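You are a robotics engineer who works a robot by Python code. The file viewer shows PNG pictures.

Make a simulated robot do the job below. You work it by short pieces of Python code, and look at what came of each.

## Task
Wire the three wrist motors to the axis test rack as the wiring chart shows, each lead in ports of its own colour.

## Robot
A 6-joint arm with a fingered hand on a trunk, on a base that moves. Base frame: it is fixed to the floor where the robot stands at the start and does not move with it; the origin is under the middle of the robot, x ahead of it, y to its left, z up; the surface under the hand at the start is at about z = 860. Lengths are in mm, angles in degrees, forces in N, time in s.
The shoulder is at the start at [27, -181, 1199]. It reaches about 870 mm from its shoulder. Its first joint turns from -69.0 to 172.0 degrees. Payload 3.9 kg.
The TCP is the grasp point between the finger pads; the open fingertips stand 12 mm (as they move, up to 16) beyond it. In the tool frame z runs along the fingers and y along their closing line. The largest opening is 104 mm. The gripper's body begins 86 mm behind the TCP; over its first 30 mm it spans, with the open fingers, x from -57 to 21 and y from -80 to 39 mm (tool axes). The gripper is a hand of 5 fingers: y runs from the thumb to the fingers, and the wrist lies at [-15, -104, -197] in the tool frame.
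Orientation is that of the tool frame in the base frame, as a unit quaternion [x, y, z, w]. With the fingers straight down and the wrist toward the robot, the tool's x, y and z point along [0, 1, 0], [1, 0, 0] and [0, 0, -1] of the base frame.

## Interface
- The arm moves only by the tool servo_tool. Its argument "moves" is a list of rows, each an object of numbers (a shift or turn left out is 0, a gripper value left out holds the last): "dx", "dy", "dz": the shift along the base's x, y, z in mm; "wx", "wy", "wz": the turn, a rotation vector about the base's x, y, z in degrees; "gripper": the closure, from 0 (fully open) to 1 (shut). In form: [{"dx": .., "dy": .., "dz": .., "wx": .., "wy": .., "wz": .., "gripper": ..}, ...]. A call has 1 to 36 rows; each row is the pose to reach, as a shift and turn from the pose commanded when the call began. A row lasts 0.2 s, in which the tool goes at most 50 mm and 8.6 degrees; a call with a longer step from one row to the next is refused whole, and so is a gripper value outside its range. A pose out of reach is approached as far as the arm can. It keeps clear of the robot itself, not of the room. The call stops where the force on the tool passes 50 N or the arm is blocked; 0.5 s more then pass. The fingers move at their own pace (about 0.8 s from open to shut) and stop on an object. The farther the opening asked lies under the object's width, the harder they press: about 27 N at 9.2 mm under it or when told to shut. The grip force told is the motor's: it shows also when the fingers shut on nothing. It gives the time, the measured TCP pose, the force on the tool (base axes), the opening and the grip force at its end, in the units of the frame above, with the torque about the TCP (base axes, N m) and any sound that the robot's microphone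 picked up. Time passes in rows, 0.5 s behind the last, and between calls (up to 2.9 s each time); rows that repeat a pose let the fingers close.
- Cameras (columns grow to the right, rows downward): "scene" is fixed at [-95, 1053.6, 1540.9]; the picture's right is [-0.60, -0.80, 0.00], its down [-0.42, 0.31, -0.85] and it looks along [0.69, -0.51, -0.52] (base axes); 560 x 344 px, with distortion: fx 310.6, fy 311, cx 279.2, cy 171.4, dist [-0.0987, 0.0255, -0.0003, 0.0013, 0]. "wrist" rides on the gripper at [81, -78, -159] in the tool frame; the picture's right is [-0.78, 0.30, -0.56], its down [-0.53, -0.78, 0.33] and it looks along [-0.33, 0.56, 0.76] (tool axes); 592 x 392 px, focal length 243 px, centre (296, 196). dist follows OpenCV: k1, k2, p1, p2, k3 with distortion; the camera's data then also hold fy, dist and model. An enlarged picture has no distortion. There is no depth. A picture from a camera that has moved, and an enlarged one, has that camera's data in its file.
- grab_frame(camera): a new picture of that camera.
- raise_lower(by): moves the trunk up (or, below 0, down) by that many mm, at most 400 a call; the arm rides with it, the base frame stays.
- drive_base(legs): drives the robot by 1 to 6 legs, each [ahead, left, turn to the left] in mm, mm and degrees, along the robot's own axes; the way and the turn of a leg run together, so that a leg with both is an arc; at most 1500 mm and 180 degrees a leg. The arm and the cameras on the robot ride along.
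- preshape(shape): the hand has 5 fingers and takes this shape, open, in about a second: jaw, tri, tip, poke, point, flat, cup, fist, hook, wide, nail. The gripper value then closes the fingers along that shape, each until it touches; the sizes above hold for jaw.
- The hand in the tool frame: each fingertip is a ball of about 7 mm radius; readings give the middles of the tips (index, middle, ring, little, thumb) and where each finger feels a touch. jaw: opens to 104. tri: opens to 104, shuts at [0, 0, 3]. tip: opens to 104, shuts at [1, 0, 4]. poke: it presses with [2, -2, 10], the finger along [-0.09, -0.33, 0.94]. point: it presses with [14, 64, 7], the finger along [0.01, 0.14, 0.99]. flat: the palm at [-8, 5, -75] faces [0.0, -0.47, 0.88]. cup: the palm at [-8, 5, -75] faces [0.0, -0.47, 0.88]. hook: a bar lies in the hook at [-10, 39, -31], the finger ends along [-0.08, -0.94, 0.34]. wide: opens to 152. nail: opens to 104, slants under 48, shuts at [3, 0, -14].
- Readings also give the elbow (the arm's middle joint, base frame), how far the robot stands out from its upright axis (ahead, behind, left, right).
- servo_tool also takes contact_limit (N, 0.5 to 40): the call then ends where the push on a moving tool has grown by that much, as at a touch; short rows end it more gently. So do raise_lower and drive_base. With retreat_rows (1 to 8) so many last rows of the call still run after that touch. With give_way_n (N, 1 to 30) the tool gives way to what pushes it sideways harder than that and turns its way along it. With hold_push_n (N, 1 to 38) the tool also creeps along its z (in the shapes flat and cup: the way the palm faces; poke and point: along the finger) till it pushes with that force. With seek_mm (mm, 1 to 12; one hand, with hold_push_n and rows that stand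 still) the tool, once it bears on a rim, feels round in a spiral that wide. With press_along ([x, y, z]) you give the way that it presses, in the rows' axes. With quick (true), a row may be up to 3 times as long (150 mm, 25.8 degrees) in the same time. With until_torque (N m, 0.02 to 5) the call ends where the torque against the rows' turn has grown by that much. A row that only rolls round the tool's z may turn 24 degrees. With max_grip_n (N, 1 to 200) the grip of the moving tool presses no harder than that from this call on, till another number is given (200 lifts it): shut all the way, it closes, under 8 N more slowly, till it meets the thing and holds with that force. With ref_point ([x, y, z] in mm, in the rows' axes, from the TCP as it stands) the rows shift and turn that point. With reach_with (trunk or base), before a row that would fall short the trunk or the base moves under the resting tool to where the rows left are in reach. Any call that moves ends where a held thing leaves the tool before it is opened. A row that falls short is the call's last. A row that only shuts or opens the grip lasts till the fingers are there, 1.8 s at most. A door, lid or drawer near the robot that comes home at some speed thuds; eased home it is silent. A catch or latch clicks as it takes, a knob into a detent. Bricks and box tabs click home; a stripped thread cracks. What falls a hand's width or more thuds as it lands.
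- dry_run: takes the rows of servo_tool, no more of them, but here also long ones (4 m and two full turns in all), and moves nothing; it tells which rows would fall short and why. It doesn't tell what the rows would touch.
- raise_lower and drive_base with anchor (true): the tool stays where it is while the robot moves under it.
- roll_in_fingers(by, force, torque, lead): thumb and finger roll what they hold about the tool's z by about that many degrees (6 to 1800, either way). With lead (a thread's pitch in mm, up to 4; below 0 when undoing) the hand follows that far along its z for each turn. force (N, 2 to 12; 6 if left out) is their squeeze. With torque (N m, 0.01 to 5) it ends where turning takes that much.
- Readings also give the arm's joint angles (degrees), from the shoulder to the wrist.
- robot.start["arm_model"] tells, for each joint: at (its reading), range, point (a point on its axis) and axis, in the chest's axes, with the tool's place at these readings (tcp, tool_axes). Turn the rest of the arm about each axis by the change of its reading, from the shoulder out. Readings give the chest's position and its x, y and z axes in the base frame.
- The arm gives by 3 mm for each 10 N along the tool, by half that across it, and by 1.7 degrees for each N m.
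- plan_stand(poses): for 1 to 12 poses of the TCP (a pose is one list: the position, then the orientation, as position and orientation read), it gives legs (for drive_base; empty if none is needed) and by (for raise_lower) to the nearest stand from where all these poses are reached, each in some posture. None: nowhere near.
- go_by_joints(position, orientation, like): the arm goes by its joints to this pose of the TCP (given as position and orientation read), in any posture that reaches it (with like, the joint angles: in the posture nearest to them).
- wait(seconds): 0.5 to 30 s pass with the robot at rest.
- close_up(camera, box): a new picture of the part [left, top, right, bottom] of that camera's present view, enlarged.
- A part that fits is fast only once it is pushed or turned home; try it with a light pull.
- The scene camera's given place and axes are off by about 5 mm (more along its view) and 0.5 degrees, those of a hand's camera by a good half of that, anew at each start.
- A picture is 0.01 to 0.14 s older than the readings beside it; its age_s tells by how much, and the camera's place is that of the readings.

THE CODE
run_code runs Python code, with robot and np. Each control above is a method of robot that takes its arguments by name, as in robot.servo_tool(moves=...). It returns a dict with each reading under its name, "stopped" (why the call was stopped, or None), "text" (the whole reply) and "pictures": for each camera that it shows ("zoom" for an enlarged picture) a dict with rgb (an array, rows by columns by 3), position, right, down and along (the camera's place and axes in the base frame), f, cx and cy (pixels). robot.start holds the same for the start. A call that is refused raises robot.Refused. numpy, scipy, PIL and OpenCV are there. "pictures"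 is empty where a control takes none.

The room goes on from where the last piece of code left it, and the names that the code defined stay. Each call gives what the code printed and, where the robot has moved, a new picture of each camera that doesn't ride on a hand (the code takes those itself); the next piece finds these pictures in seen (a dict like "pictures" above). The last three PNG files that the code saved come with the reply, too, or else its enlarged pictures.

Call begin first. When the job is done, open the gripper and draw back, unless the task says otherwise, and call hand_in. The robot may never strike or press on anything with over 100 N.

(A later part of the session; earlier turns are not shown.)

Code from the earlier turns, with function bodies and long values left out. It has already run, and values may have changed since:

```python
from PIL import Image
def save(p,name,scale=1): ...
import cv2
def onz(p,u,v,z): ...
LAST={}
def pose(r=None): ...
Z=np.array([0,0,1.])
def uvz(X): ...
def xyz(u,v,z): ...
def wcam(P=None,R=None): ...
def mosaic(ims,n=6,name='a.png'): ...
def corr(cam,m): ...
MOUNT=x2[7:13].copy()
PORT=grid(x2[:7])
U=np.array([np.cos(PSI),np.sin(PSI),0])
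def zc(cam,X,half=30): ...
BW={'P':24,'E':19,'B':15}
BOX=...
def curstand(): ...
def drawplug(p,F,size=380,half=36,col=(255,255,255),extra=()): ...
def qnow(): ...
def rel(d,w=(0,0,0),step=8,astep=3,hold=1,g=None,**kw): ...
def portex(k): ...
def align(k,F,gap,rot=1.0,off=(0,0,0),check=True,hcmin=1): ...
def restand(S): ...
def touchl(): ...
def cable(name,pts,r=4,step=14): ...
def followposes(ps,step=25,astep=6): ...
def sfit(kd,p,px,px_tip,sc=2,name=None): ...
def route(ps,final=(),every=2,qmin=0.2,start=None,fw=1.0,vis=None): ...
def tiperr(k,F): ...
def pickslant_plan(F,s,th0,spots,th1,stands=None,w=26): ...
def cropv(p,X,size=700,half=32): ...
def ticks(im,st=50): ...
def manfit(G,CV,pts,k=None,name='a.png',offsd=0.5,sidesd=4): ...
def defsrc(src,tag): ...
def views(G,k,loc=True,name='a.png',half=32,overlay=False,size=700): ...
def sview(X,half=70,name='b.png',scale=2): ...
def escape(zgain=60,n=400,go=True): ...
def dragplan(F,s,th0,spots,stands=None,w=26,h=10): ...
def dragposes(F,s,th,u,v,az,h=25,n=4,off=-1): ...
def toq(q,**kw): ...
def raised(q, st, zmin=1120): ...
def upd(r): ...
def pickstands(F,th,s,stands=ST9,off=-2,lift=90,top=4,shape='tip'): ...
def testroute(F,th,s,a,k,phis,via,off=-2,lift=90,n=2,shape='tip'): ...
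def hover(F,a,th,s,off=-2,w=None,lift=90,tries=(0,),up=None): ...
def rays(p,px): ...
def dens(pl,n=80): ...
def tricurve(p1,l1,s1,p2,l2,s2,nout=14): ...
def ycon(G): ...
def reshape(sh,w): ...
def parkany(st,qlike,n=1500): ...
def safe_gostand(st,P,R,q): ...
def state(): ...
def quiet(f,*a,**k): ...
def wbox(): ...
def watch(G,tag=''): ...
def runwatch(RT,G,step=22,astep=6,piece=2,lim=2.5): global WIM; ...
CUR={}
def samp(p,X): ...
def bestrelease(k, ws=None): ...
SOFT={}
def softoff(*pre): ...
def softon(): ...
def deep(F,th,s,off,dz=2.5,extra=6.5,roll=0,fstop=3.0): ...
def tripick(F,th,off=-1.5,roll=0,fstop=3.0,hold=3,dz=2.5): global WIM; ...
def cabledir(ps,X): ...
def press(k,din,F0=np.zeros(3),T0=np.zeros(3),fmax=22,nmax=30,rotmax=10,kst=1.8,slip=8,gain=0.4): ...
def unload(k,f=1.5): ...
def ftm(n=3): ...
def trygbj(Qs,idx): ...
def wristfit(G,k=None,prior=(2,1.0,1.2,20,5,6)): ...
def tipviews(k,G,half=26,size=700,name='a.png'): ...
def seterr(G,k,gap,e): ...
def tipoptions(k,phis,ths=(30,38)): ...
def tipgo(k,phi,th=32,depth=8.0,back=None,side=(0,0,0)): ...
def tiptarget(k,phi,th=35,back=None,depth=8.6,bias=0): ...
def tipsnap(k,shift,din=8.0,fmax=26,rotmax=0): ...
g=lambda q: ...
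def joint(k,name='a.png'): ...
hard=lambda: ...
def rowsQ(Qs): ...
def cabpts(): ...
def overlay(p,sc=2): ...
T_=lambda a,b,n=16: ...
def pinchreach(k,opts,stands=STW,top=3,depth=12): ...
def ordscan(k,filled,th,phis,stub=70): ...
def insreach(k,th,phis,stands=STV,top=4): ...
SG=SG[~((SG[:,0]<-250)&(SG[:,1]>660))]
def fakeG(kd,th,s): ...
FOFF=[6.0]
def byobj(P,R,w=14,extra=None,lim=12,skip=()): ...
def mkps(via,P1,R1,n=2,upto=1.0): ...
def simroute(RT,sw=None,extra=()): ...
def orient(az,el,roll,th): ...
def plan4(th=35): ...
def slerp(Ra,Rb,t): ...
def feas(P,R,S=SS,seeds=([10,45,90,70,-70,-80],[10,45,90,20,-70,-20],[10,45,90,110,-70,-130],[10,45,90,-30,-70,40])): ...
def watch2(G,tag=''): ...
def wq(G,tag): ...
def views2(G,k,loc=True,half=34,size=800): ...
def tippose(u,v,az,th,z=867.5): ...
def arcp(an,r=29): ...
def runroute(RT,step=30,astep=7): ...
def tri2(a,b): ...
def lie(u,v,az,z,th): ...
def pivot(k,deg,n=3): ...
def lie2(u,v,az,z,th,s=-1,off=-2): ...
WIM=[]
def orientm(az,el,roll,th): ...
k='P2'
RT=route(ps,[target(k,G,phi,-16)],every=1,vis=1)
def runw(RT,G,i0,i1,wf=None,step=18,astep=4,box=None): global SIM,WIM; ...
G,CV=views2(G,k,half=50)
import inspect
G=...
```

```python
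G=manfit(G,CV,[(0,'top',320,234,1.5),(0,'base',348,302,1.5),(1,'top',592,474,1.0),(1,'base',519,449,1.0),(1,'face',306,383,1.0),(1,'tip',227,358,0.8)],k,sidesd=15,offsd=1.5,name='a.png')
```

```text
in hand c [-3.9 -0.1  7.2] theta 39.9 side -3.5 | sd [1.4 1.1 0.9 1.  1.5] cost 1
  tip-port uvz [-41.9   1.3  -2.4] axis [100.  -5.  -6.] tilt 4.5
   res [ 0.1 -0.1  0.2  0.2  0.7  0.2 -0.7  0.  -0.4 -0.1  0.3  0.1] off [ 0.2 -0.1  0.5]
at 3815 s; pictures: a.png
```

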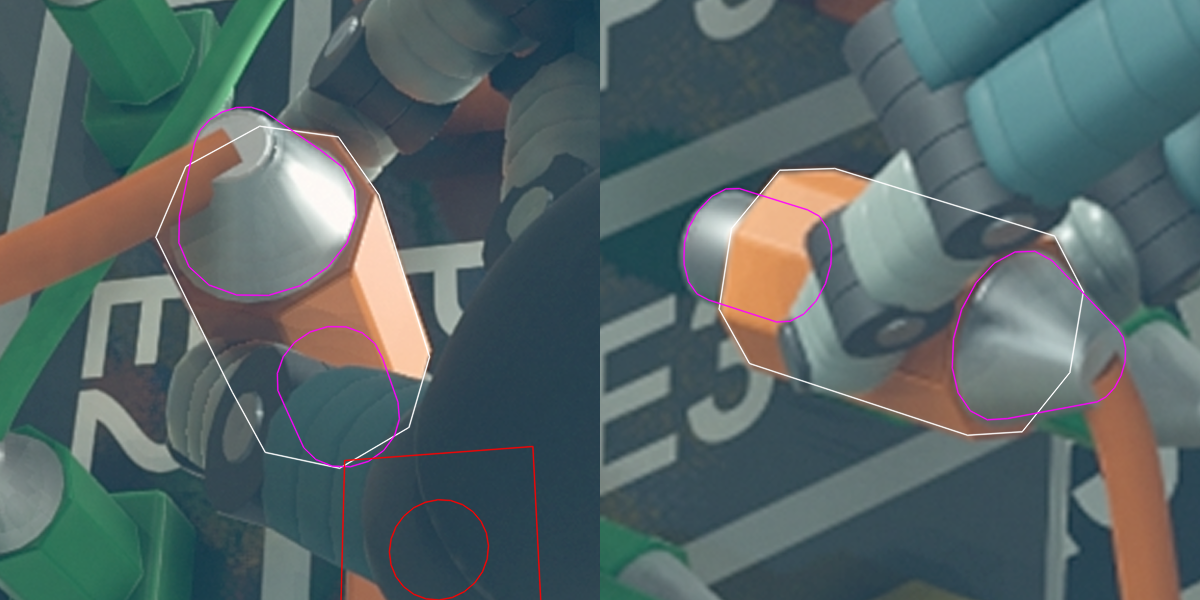

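```python
r=align(k,G,10);print(r['stopped'],uvz(r['mean force']),touchl(),state())
G,CV=views2(G,k,loc=False,half=45)
```

```text
align turn 4.5 shift [31.7 -3.1 -0. ] | home: hand (19.1, 'CA4E_19', 1) arm 81 mg 32 sv 0.29
None [ 0.2 -0.5 -0.5] ['touch: [[0.3, 12.1, 3.7], -, -, -, [-0.1, -11.9, 2.8]]'] gf 27.1 w 14.2 I [ 0.3 14.4  4.3] M [ -8.3  -2.3 -58.2] T [ -0.2 -17.7   2.7]
  view 0 {'top': [319.0, 200.0], 'base': [352.0, 280.0], 'face': [421.0, 453.0], 'tip': [442.0, 505.0]} port [456. 545.]
  view 1 {'top': [658.0, 491.0], 'base': [562.0, 457.0], 'face': [321.0, 372.0], 'tip': [236.0, 342.0]} port [163. 321.]
  predicted gap 11.0 err [ 0.  -0.3  0.4]
at 3817 s; pictures: scene, a.png
```

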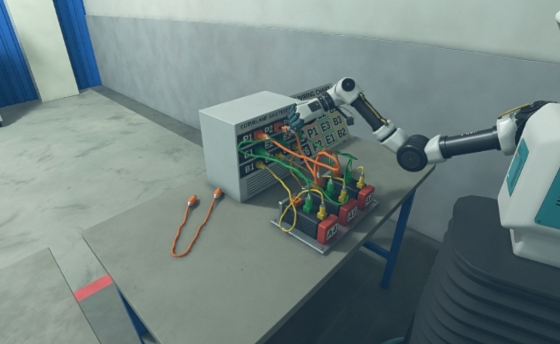

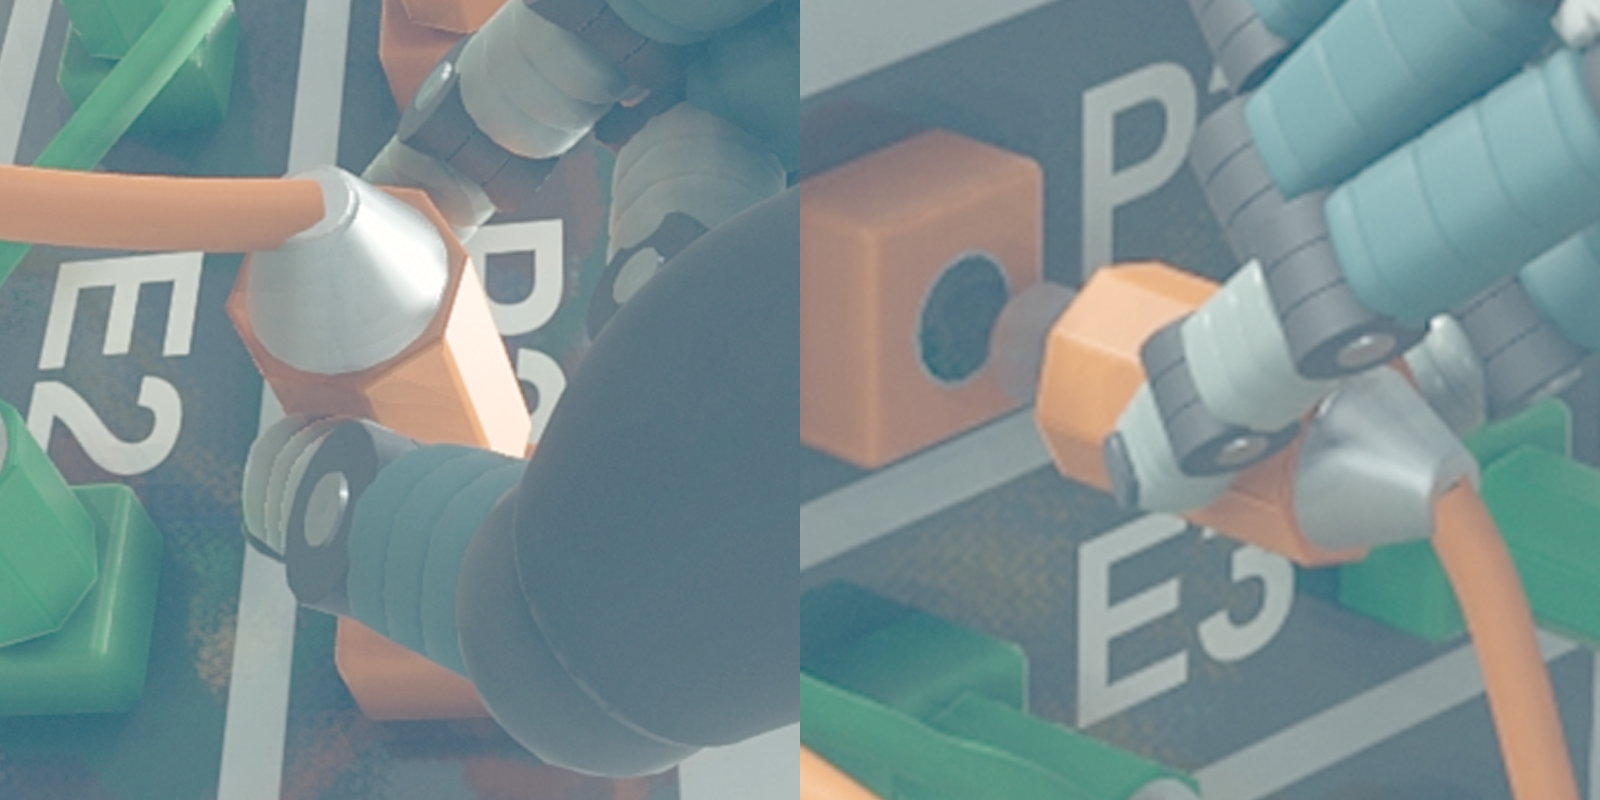

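```python
G=manfit(G,CV,[(0,'top',322,200,1.5),(0,'base',350,280,1.5),(1,'top',654,489,1.0),(1,'base',560,455,1.0),(1,'face',320,372,1.0),(1,'tip',234,343,0.8)],k,sidesd=15,offsd=1.5,name=None)
ims=[drawplug(q,G,800,50,extra=list(portex('P2'))+list(portex('E2'))+list(portex('E1'))+list(portex('P1'))) for q in CV]
mosaic(ims,name='a.png')
```

```text
in hand c [-4.  -0.1  7.5] theta 40.2 side -3.9 | sd [1.4 1.1 0.8 1.  1.6] cost 0
  tip-port uvz [-10.7  -0.5   0.2] axis [100.  -0.  -1.] tilt 0.8
   res [-0.1 -0.   0.2  0.1  0.1 -0.  -0.1  0.1 -0.1  0.   0.1 -0. ] off [ 0.1 -0.   0.1]
at 3817 s; pictures: a.png
```

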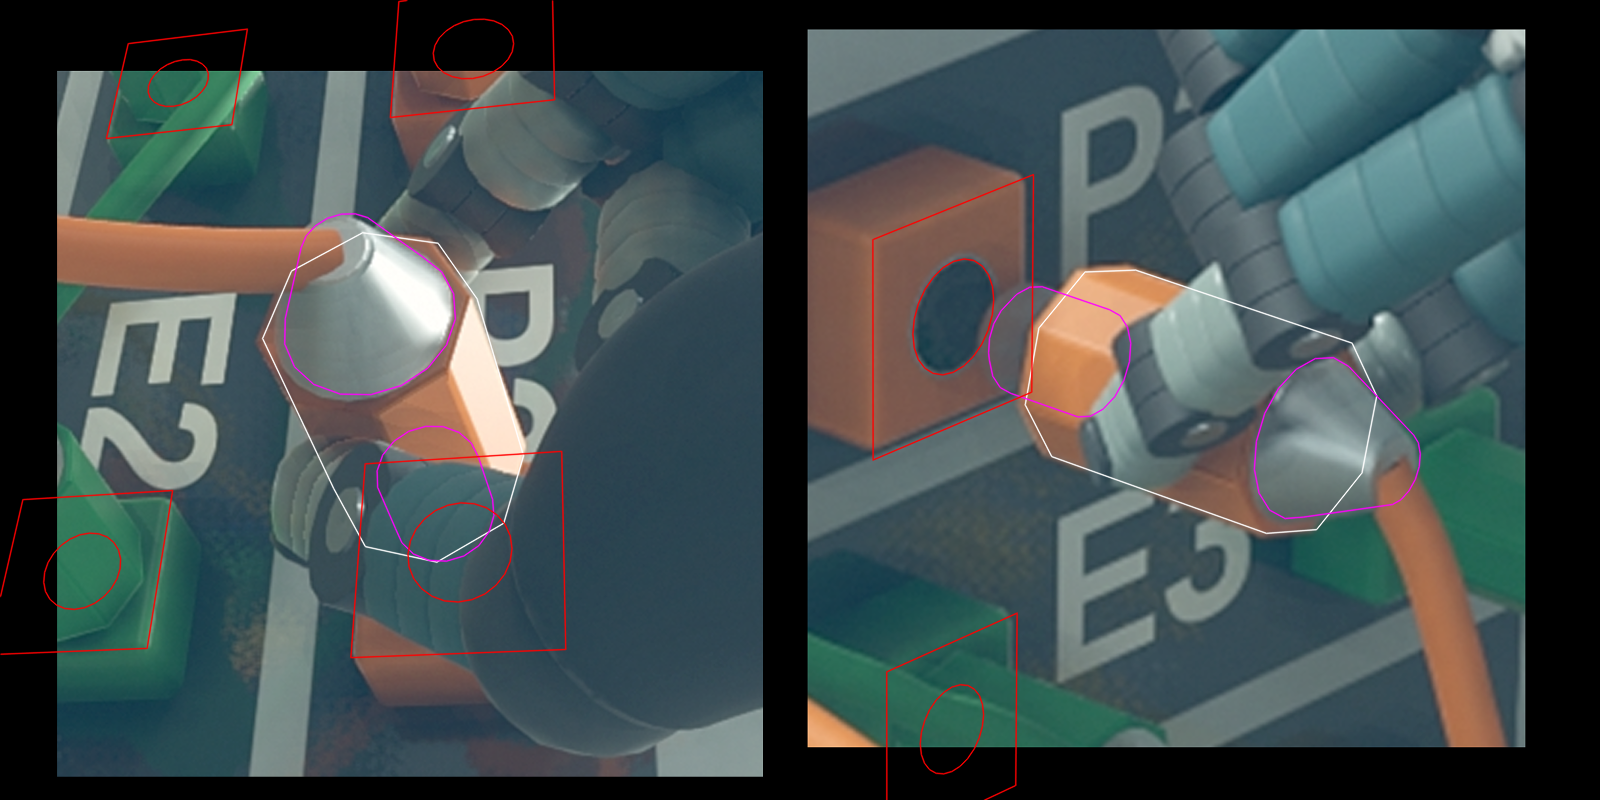

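```python
r=align(k,G,5);print(r['stopped'])
de,F0,T0=enter(k,G);print(de)
G,CV=views2(G,k,loc=False,half=45)
```

```text
align turn 0.8 shift [ 5.7  0.4 -0.7] | home: hand (19.0, 'CA4E_19', 1) arm 81 mg 33 sv 0.29
None
  base [-2.2 -1.  -0.5]
  -1.0 in -1.3 Fax  0.5 Fy -0.1 Fa  0.2 gf 27 w 14.3 x [ 0.3 -8.3  0.8] 
   0.5 in -0.5 Fax  1.6 Fy -0.3 Fa  0.2 gf 28 w 14.3 x [ 0.3 -7.9  0.8] 
   1.4 in -0.0 Fax  2.3 Fy -0.6 Fa -0.1 gf 27 w 13.9 x [ 0.3 -7.9  0.8] 
   2.3 in  0.9 Fax  2.2 Fy -0.8 Fa  0.2 gf 27 w 13.9 x [ 0.3 -7.9  0.8] 
   3.2 in  1.4 Fax  2.8 Fy -0.8 Fa -0.2 gf 27 w 13.9 x [ 0.3 -7.9  0.8] 
   4.1 in  1.7 Fax  3.9 Fy -0.3 Fa  0.0 gf 27 w 13.9 x [ 0.3 -7.9  0.8] 
1.6829524875987274
  view 0 {'top': [322.0, 198.0], 'base': [354.0, 279.0], 'face': [420.0, 453.0], 'tip': [441.0, 506.0]} port [438. 479.]
  view 1 {'top': [655.0, 491.0], 'base': [560.0, 457.0], 'face': [322.0, 372.0], 'tip': [238.0, 342.0]} port [287. 349.]
  predicted gap -7.4 err [-0.   0.3 -1.1]
at 3825 s; pictures: scene, a.png
```

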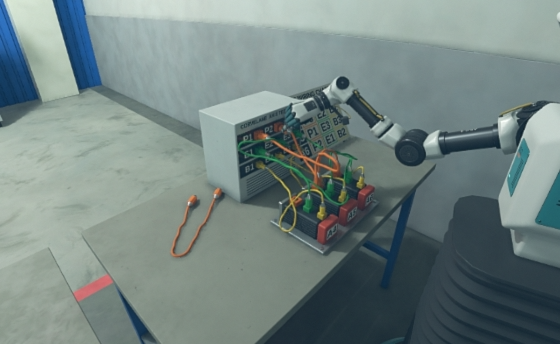

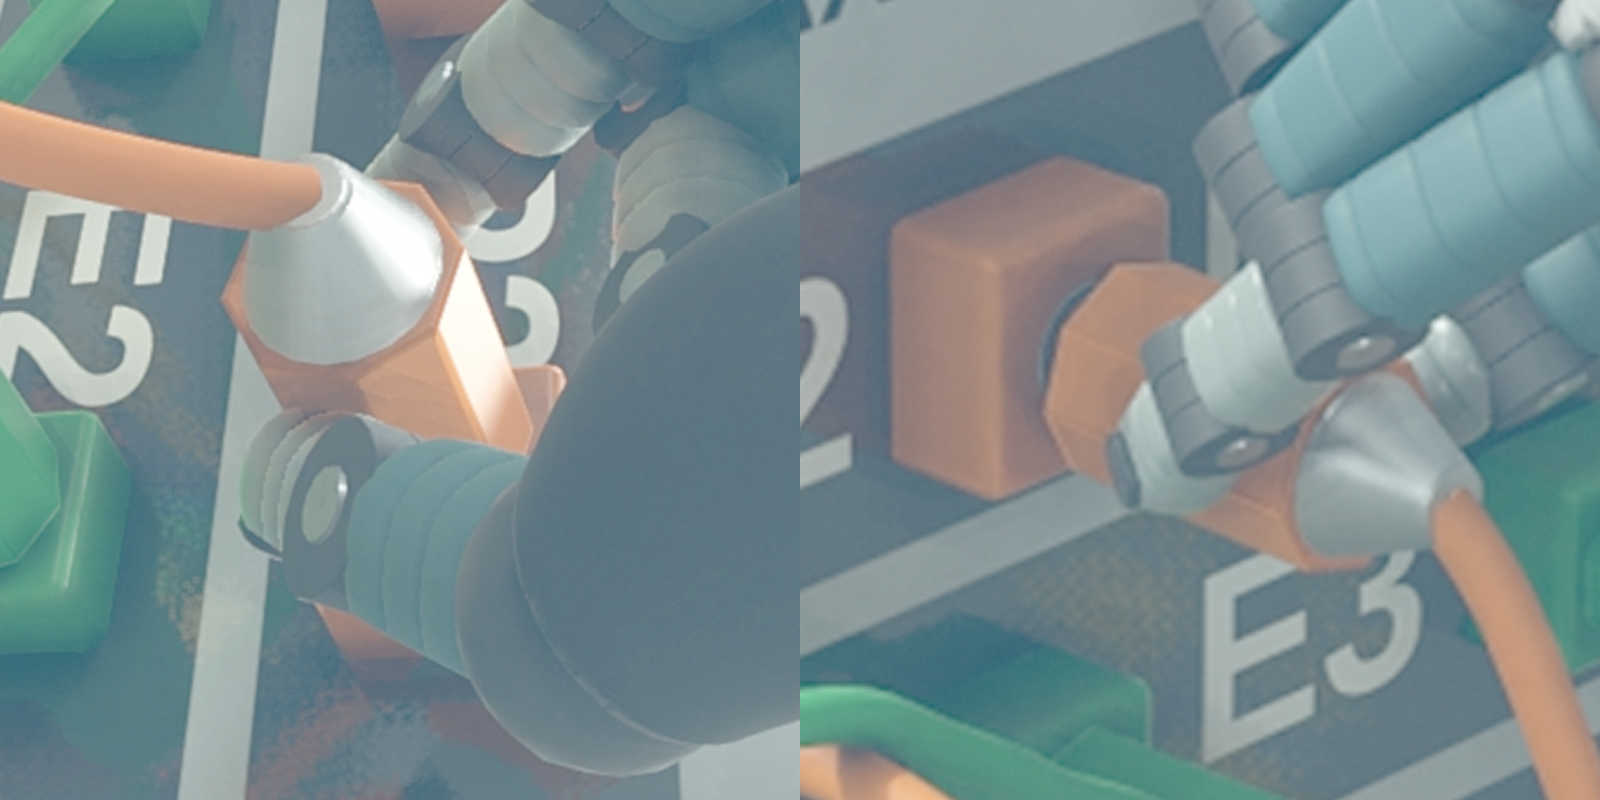

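```python
F0=F0+np.array(xyz(2.0,0.5,0))*0  # keep baseline, note it already held ~2 N
print(uvz(F0),T0)
F0=xyz(0.2,-0.5,-0.5)
sn=press3(k,F0,T0,fmax=21,nhi=4,nmax=26,gain=0.45,ymax=9);print(sn)
G,CV=views2(G,k,loc=False,half=45)
```

```text
[-2.2 -1.  -0.5] [  0.   10.  -16.7]
   1.2 (-4.3) Fax  7.8 Fy -1.5 Fa  0.2 | Fe y -0.7 a  0.9 | y  0.0 gf 27 w 13.9 x [0.3 0.8] 
   2.4 (-4.0) Fax  9.0 Fy -1.2 Fa  0.1 | Fe y  0.1 a  0.4 | y -0.3 gf 27 w 13.9 x [0.3 0.4] 
   3.6 (-4.0) Fax 10.7 Fy -1.3 Fa -0.3 | Fe y  0.6 a -0.0 | y -0.3 gf 27 w 14.0 x [0.3 0.4] 
   4.8 (-3.6) Fax 11.8 Fy -1.1 Fa -0.3 | Fe y  0.7 a -0.4 | y -0.1 gf 27 w 14.0 x [0.3 0.4] 
   6.0 (-3.6) Fax 13.4 Fy -1.4 Fa  0.1 | Fe y  0.4 a  0.8 | y  0.1 gf 27 w 14.0 x [0.3 0.4] 
   7.2 (-1.8) Fax 12.6 Fy -2.2 Fa -0.4 | Fe y  1.6 a  1.3 | y  0.1 gf 27 w 14.1 x [2. 0.] 
   8.4 ( 0.0) Fax 11.8 Fy -3.4 Fa -0.8 | Fe y  1.8 a  0.4 | y  0.6 gf 27 w 14.0 x [2. 0.] ['heard: snap']
   8.8 ( 0.4) Fax 11.8 Fy -3.1 Fa -1.0 | Fe y  1.6 a -0.5 | y  1.2 gf 27 w 14.0 x [0.8 0. ] 
   9.2 ( 0.9) Fax 11.6 Fy -3.4 Fa -1.7 | Fe y  1.1 a -0.9 | y  1.7 gf 27 w 14.0 x [0.8 0.8] 
   9.6 ( 1.3) Fax 11.6 Fy -3.4 Fa -1.5 | Fe y -0.9 a -1.0 | y  2.0 gf 27 w 14.0 x [0.8 0.2] 
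True
  view 0 {'top': [322.0, 198.0], 'base': [354.0, 279.0], 'face': [420.0, 453.0], 'tip': [441.0, 506.0]} port [410. 449.]
  view 1 {'top': [653.0, 491.0], 'base': [559.0, 457.0], 'face': [322.0, 372.0], 'tip': [239.0, 342.0]} port [334. 383.]
  predicted gap -14.6 err [-0.   0.2  0.9]
at 3844 s; pictures: scene, a.png
```

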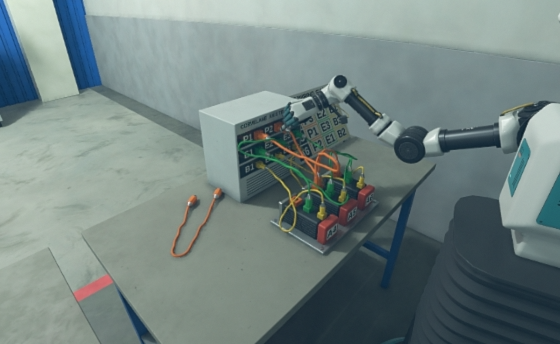

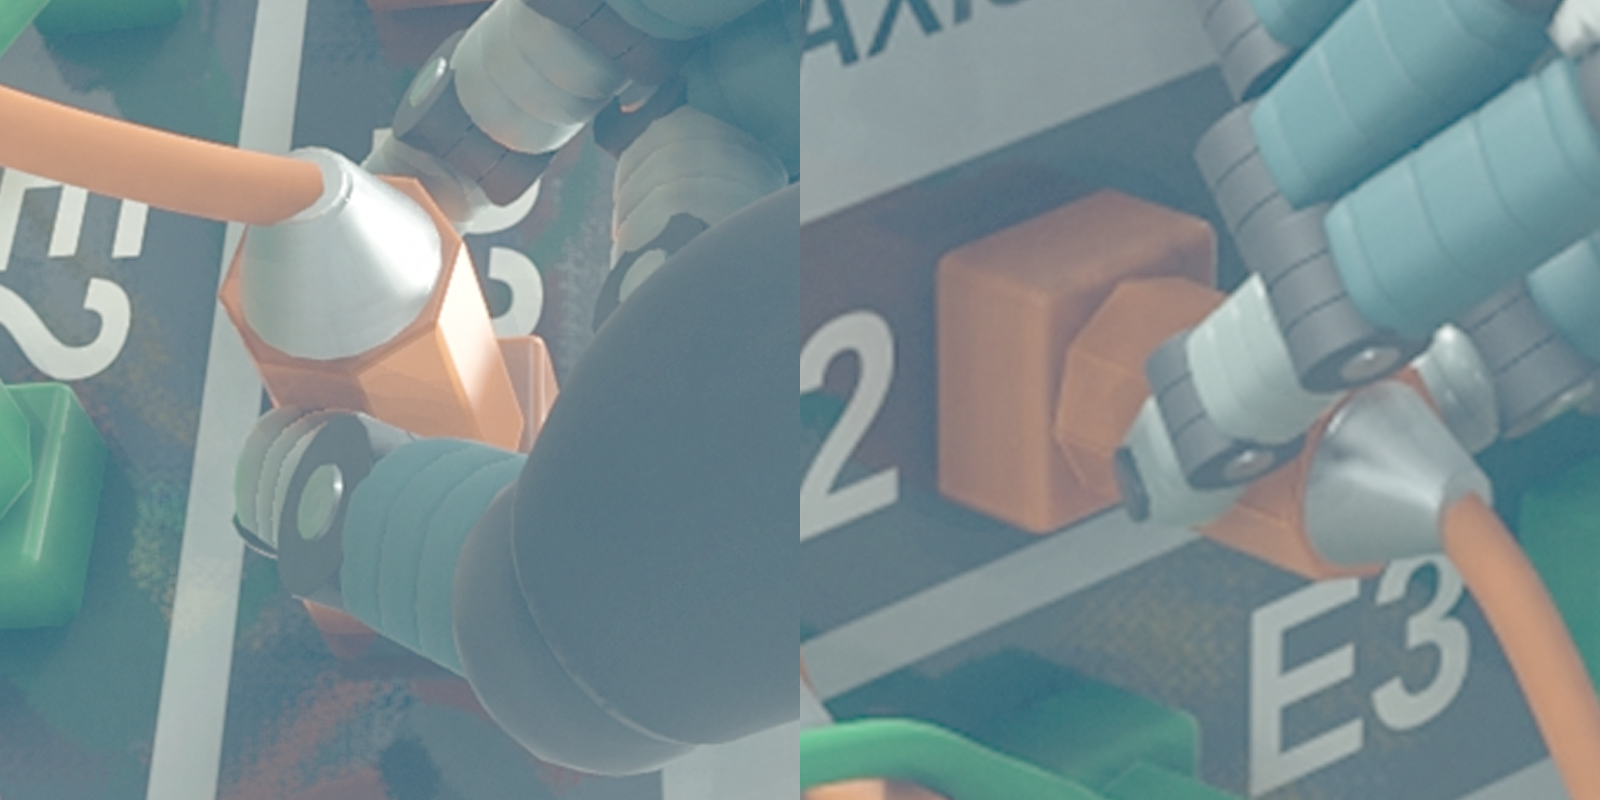

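```python
ok=letgo(k,F0,T0);print(ok)
if ok:
    P,R=pose()
    r=rel(-R[:,2]*20,step=5,hold=2,contact_limit=3);print(r['stopped'],uvz(r['mean force']),touchl())
    r=rel(-R[:,2]*25,step=5,hold=2,contact_limit=3);print(r['stopped'],uvz(r['mean force']),touchl())
    save(zc('scene',PORT[k]-U*20,40)['rgb'],'a.png') if False else None
    p=zc('scene',PORT[k]-U*20,40);q=zc('wrist',PORT[k]-U*20,70);mosaic([p['rgb'],q['rgb']],name='a.png')
```

```text
unloaded [-0.1  0.9  1.1] gf 26.6 w 13.5 I [ 1.2 15.8  3.8] M [ -8.   -3.1 -58.4] T [ -0.1 -16.6   3.5]
  pull: cmd 2.0 moved [-1.1 -0.9 -1.8] F [2.9 2.  1.3]
  pull held True
  re-pressed [-8.3 -1.1  1.1]
  unloaded [-0.  -0.1  1.2] gf 27.3 w 13.6 I [ 1.2 15.7  3.1] M [ -8.   -3.1 -58.4] T [  0.6 -15.9   3.6]
  open [ 0.1 -0.1  0.1] []
True
None [-0.1 -0.  -0. ] []
None [-0.  -0.2 -0.3] []
at 3864 s; pictures: scene, a.png
```

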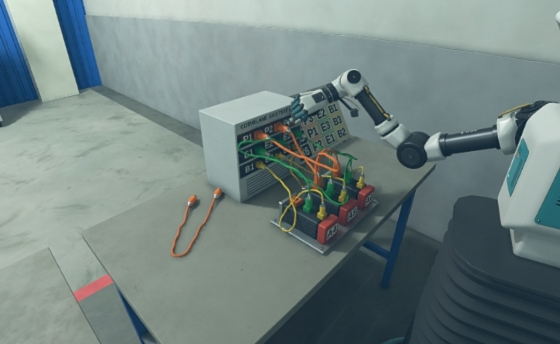

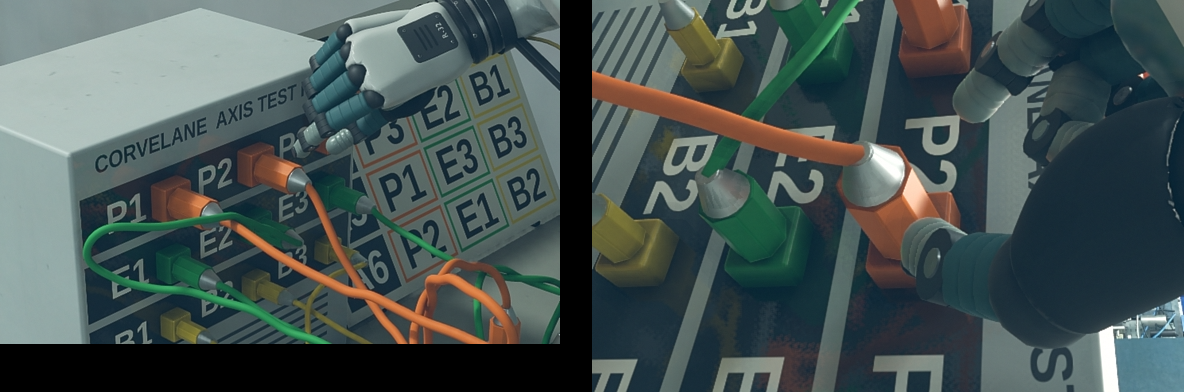

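```python
P,R=pose()
r=rel(-R[:,2]*40+Z*30,step=12,hold=2,contact_limit=3);print(r['stopped'],uvz(r['mean force']),touchl(),uvz(pose()[0]))
print([kk for kk in BOX if not kk.startswith('C')], sorted(set(kk.split('_')[0] for kk in BOX if kk.startswith('C'))))
```

```text
None [-0.6  0.  -0.2] [] [ 726.3  254.2 1196.3]
['table', 'table2', 'rack', 'plate', 'chart', 'chart2', 'm4', 'f4', 's4', 'm5', 'f5', 's5', 'm6', 'f6', 's6', 'P1', 'P2', 'P3', 'E1', 'E2', 'E3', 'B1', 'B2', 'B3', 'A4P', 'A4E', 'A4B', 'A5P', 'A5E', 'A5B', 'A6P', 'A6E', 'A6B', 'wall'] ['CA4B', 'CA4E', 'CA5B', 'CA5E', 'CA5P', 'CA6B', 'CB2', 'CB3', 'CE1', 'CE2']
at 3867 s; pictures: scene
```

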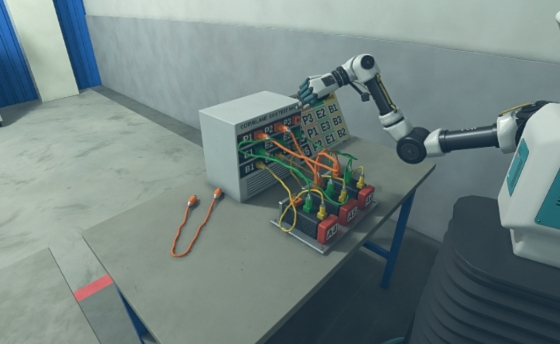

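```python
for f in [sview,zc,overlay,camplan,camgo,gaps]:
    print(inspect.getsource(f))
print(list(SOFT)[:3])
pS=zc('scene',xyz(660,310,1000),62)
def up(p,s): return cv2.resize(np.asarray(p['rgb']),None,fx=s,fy=s,interpolation=cv2.INTER_CUBIC)
pW=robot.grab_frame(camera='wrist')['pictures']['wrist']
save(up(pS,3),'a.png');save(up(pW,2.5),'b.png')
```

```text
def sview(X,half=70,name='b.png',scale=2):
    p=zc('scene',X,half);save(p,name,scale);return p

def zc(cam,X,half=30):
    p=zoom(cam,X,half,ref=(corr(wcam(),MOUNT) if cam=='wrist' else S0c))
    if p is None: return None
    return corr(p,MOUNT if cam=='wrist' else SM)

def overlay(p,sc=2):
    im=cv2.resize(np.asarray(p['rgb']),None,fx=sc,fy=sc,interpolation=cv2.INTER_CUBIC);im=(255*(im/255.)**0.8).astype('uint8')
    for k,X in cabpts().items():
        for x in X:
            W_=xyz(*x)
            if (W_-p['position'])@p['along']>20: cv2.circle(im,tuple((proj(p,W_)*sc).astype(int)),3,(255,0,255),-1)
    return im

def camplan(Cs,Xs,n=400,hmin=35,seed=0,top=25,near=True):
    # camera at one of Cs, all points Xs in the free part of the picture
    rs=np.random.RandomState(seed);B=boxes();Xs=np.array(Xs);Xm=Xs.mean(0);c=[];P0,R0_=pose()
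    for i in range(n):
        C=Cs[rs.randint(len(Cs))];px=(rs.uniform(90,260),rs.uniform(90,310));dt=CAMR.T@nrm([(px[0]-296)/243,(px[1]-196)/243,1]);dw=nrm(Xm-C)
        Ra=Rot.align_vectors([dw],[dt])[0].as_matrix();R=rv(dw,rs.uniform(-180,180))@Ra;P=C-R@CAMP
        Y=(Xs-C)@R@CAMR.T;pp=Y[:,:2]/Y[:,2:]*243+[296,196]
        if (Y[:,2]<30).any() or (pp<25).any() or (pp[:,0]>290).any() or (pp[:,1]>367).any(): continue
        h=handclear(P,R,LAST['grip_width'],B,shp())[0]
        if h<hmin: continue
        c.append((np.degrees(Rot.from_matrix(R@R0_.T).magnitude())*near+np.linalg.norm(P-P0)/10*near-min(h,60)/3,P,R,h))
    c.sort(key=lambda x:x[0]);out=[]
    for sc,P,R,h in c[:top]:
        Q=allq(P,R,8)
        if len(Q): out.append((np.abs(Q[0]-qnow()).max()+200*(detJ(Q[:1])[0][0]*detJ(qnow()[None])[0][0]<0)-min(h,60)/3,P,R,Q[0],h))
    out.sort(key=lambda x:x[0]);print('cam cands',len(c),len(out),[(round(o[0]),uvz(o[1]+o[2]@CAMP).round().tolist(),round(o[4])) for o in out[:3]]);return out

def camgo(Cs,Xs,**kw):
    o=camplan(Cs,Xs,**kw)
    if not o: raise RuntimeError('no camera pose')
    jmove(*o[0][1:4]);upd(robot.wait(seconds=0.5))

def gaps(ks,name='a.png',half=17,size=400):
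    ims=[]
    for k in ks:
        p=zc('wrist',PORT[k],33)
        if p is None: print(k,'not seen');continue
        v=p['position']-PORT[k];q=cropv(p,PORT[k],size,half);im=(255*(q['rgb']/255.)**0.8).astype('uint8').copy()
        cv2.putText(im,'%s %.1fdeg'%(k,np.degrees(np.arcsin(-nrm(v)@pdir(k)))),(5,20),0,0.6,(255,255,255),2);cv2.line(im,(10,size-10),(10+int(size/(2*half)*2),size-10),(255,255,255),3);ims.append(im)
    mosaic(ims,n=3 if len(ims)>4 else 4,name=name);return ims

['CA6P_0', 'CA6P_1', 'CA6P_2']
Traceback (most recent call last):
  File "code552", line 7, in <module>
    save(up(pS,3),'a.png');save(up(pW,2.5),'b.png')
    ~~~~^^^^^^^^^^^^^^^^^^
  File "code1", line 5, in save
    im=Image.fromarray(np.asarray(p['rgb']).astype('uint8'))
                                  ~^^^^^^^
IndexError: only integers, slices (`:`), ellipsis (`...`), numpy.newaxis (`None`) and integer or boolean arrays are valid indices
at 3867 s; pictures: 5111_zoom.png
```

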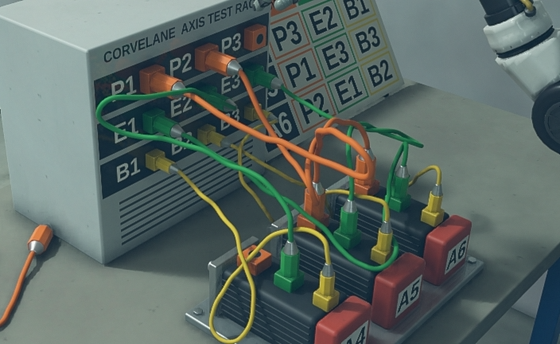

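```python
pS=zc('scene',xyz(660,310,1000),50)
pW=corr(wcam(),MOUNT)
Image.fromarray(overlay(pS,3)).save('a.png');Image.fromarray(overlay(pW,2)).save('b.png')
print(uvz(pW['position']),qnow(),curstand())
```

```text
Traceback (most recent call last):
  File "code553", line 3, in <module>
    Image.fromarray(overlay(pS,3)).save('a.png');Image.fromarray(overlay(pW,2)).save('b.png')
                                                                 ~~~~~~~^^^^^^
  File "code311", line 8, in overlay
    im=cv2.resize(np.asarray(p['rgb']),None,fx=sc,fy=sc,interpolation=cv2.INTER_CUBIC);im=(255*(im/255.)**0.8).astype('uint8')
                             ~^^^^^^^
KeyError: 'rgb'
at 3867 s; pictures: a.png
```

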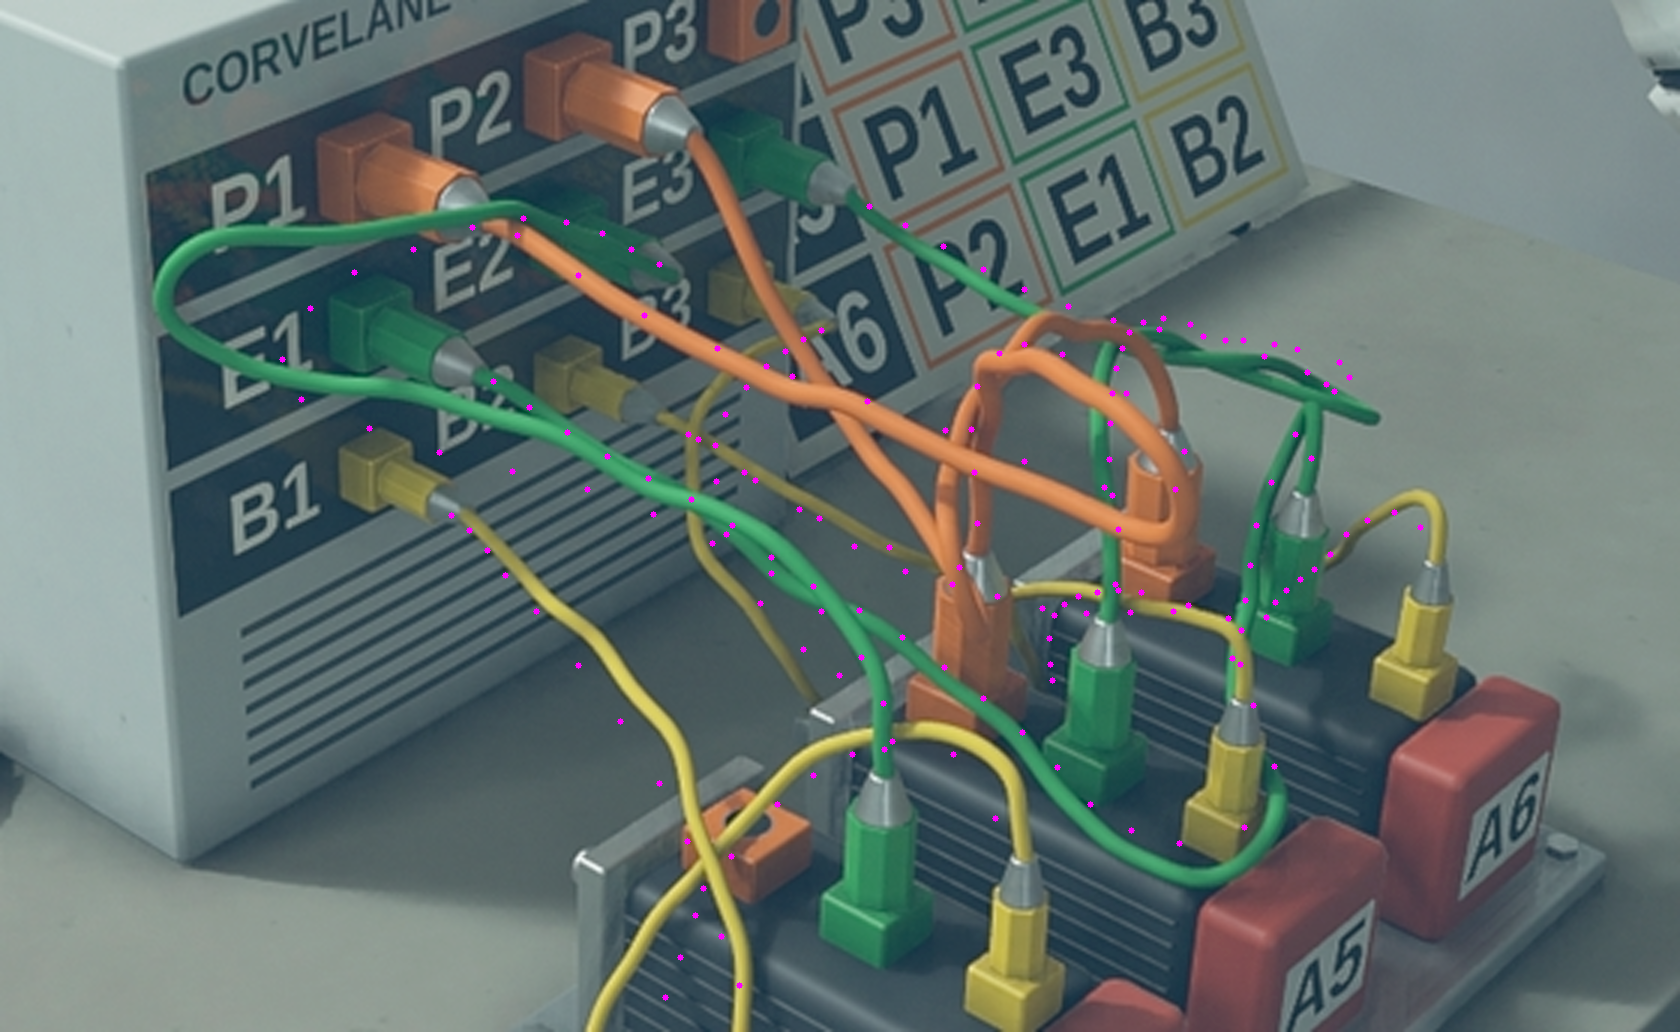

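```python
pL=zc('scene',xyz(850,640,865),55);save(pL,'a.png',3)
print(uvz(onz(pL,280,172,865)))
```

```text
[852.3 652.6 865. ]
at 3867 s; pictures: a.png
```

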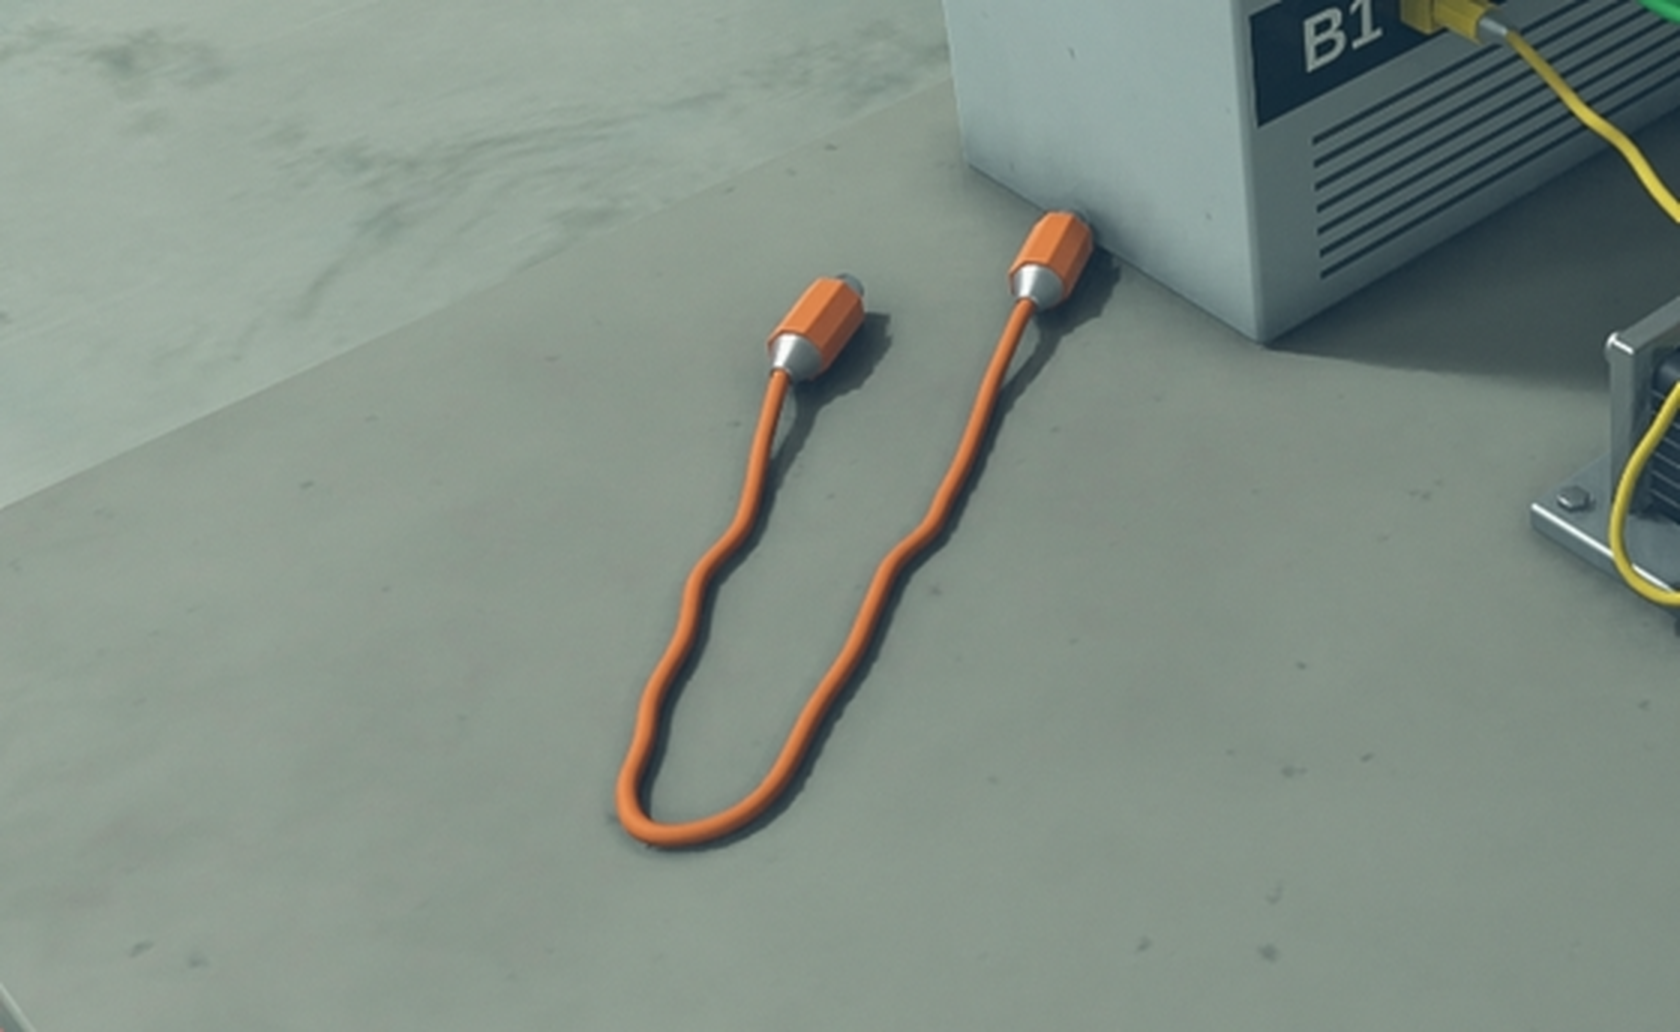

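```python
import time
softon()
cable('A6P',[(758,277,1102),(720,280,1070),(680,285,1010),(650,280,960),(640,250,1000),(625,215,1050),(608,190,1040),(608,187,1005)],r=10)
Fa=sfit('P',pL,(1053,250),(1075,215),sc=3);Fb=sfit('P',pL,(818,323),(850,285),sc=3);mosaic(Fa['ims']+Fb['ims'],name='a.png')
FOFF[0]=6
STL=[tuple(s) for s in SG[(SG[:,1]>=500)&(SG[:,3]>=1200)].tolist()];print(len(STL),sorted(set(SG[:,3])),sorted(set(SG[:,2])),sorted(set(SG[:,0])),sorted(set(SG[:,1])))
for th in (10,25,38):
    A,P,R=pickstands(Fa,th,-1,stands=STL,off=-4,lift=100,top=3);print(byobj(P,R,w=36,lim=30,skip=('table',)))
```

```text
plug [919.8 503.  872.3] (-54.2, -0.7) off [0. 0. 0.] cost 9
plug [950.1 597.  872.3] (-58.2, -0.8) off [0. 0. 0.] cost 6
528 [np.float64(1200.0), np.float64(1270.0), np.float64(1340.0)] [np.float64(-30.0), np.float64(-15.0), np.float64(0.0), np.float64(15.0), np.float64(30.0), np.float64(42.0)] [np.float64(-290.0), np.float64(-200.0), np.float64(-110.0), np.float64(-40.0), np.float64(20.0), np.float64(80.0), np.float64(125.0)] [np.float64(50.0), np.float64(125.0), np.float64(200.0), np.float64(275.0), np.float64(350.0), np.float64(425.0), np.float64(500.0), np.float64(575.0), np.float64(650.0), np.float64(725.0), np.float64(800.0)]
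th 10 s -1 (-42.5, 'rack', 47) 0
{'rack': (-42.5, 'rack', 47), 'CA4E': (22.3, 'CA4E_12', 47)}
th 25 s -1 (-1.9, 'rack', 47) 0
{'rack': (-1.9, 'rack', 47), 'CA4E': (10.1, 'CA4E_11', 47)}
th 38 s -1 (13.8, 'rack', 8) 21
    (20.0, 575.0, 42.0, 1200.0) 0.35 [58.0, 29.0, 31.0, -8.0, -42.0, -20.0]
    (80.0, 650.0, 30.0, 1270.0) 0.36 [49.0, 20.0, 32.0, -10.0, -35.0, -22.0]
    (20.0, 650.0, 42.0, 1200.0) 0.36 [51.0, 36.0, 38.0, 4.0, -44.0, -26.0]
{'rack': (14.4, 'rack', 8)}
at 3867 s; pictures: a.png
```

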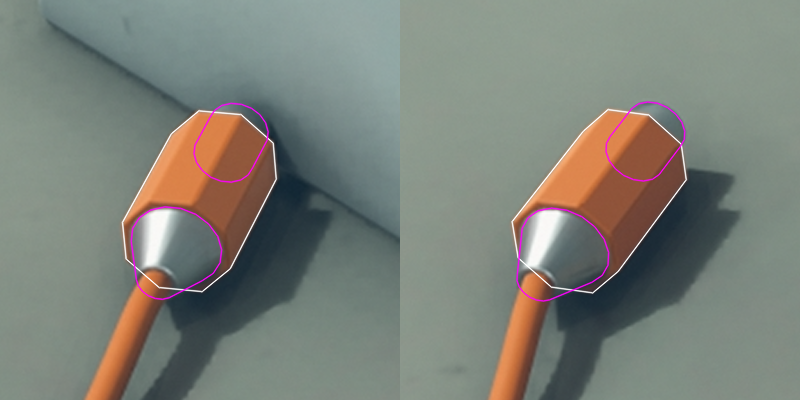

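```python
print([uvz(onz(pL,x/3,y/3,864)).round().tolist() for x,y in ((670,835),(930,530),(740,525),(800,740),(640,740))])
STL2=STL+[(u,v,h,z) for u in (50.,100.,125.) for v in (610.,690.,760.) for h in (20.,30.,42.) for z in (1235.,1270.,1305.)]
for th in (34,38,42):
    A,P,R=pickstands(Fa,th,-1,stands=STL2,off=-4,lift=60,top=4);print(byobj(P,R,w=34,lim=30,skip=('table',)),byobj(P,R,w=34,lim=30).get('table'))
th=38;A,P,R=pickstands(Fa,th,-1,stands=STL2,off=-4,lift=60,top=1)
L=[(895,540,-56),(850,590,-68),(780,630,-90),(700,660,-115),(620,680,-140),(540,680,-160)]
ps=[lie2(u,v,az,8,th,-1,-4) for u,v,az in L]
print([byobj(p_,r_,w=17,lim=25) for p_,r_ in ps])
for a in A[:3]:
    RT=route(ps,every=1,start=(np.array(a['st'],float),a['qs'][1],(P,R)))
```

```text
[[758.0, 780.0, 864.0], [822.0, 634.0, 864.0], [876.0, 680.0, 864.0], [764.0, 727.0, 864.0], [804.0, 764.0, 864.0]]
th 34 s -1 (13.8, 'rack', 8) 0
{'rack': (15.0, 'rack', 8), 'CA4E': (22.7, 'CA4E_11', 47)} (5.0, 'table', 0)
th 38 s -1 (13.8, 'rack', 8) 49
    (100.0, 610.0, 20.0, 1235.0) 0.36 [56.0, 5.0, 33.0, -20.0, -40.0, -22.0]
    (100.0, 610.0, 30.0, 1270.0) 0.36 [45.0, 16.0, 42.0, -14.0, -41.0, -18.0]
    (125.0, 610.0, 20.0, 1270.0) 0.36 [49.0, 5.0, 37.0, -22.0, -38.0, -20.0]
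    (20.0, 575.0, 42.0, 1200.0) 0.35 [58.0, 29.0, 31.0, -8.0, -42.0, -20.0]
{'rack': (15.0, 'rack', 8)} (5.0, 'table', 0)
th 42 s -1 (13.8, 'rack', 8) 55
    (125.0, 610.0, 20.0, 1270.0) 0.51 [48.0, 4.0, 36.0, -29.0, -36.0, -16.0]
    (20.0, 650.0, 42.0, 1200.0) 0.51 [48.0, 36.0, 40.0, -1.0, -42.0, -23.0]
    (100.0, 690.0, 20.0, 1235.0) 0.52 [50.0, 12.0, 42.0, -13.0, -40.0, -29.0]
    (125.0, 690.0, 20.0, 1235.0) 0.52 [43.0, 12.0, 54.0, -12.0, -46.0, -30.0]
{'rack': (15.0, 'rack', 8)} (5.0, 'table', 0)
th 38 s -1 (13.8, 'rack', 8) 49
    (100.0, 610.0, 20.0, 1235.0) 0.36 [56.0, 5.0, 33.0, -20.0, -40.0, -22.0]
[{'table': (11.0, 'table', 0)}, {'table': (11.0, 'table', 0)}, {'table': (11.0, 'table', 0)}, {'table': (11.0, 'table', 0)}, {'table': (11.0, 'table', 0)}, {'table': (11.0, 'table', 0)}]
route dies at 5
route dies at 5
route dies at 5
at 3867 s; pictures: none, as the robot has not moved
```

```python
print(qnow(),curstand())
pW=zc('wrist',xyz(680,440,1020),110)
pS=zc('scene',xyz(660,450,980),42)
Image.fromarray(overlay(pW,3)).save('a.png');Image.fromarray(overlay(pS,3)).save('b.png');print(uvz(pW['position']))
```

```text
[ 57.4  12.8  87.9  51.5 -88.2 -69.2] (np.float64(19.985796557649987), np.float64(274.60518555911545), np.float64(14.591306257963069), 1272.6)
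[ 563.2  150.4 1232.9]
at 3867 s; pictures: a.png, b.png
```

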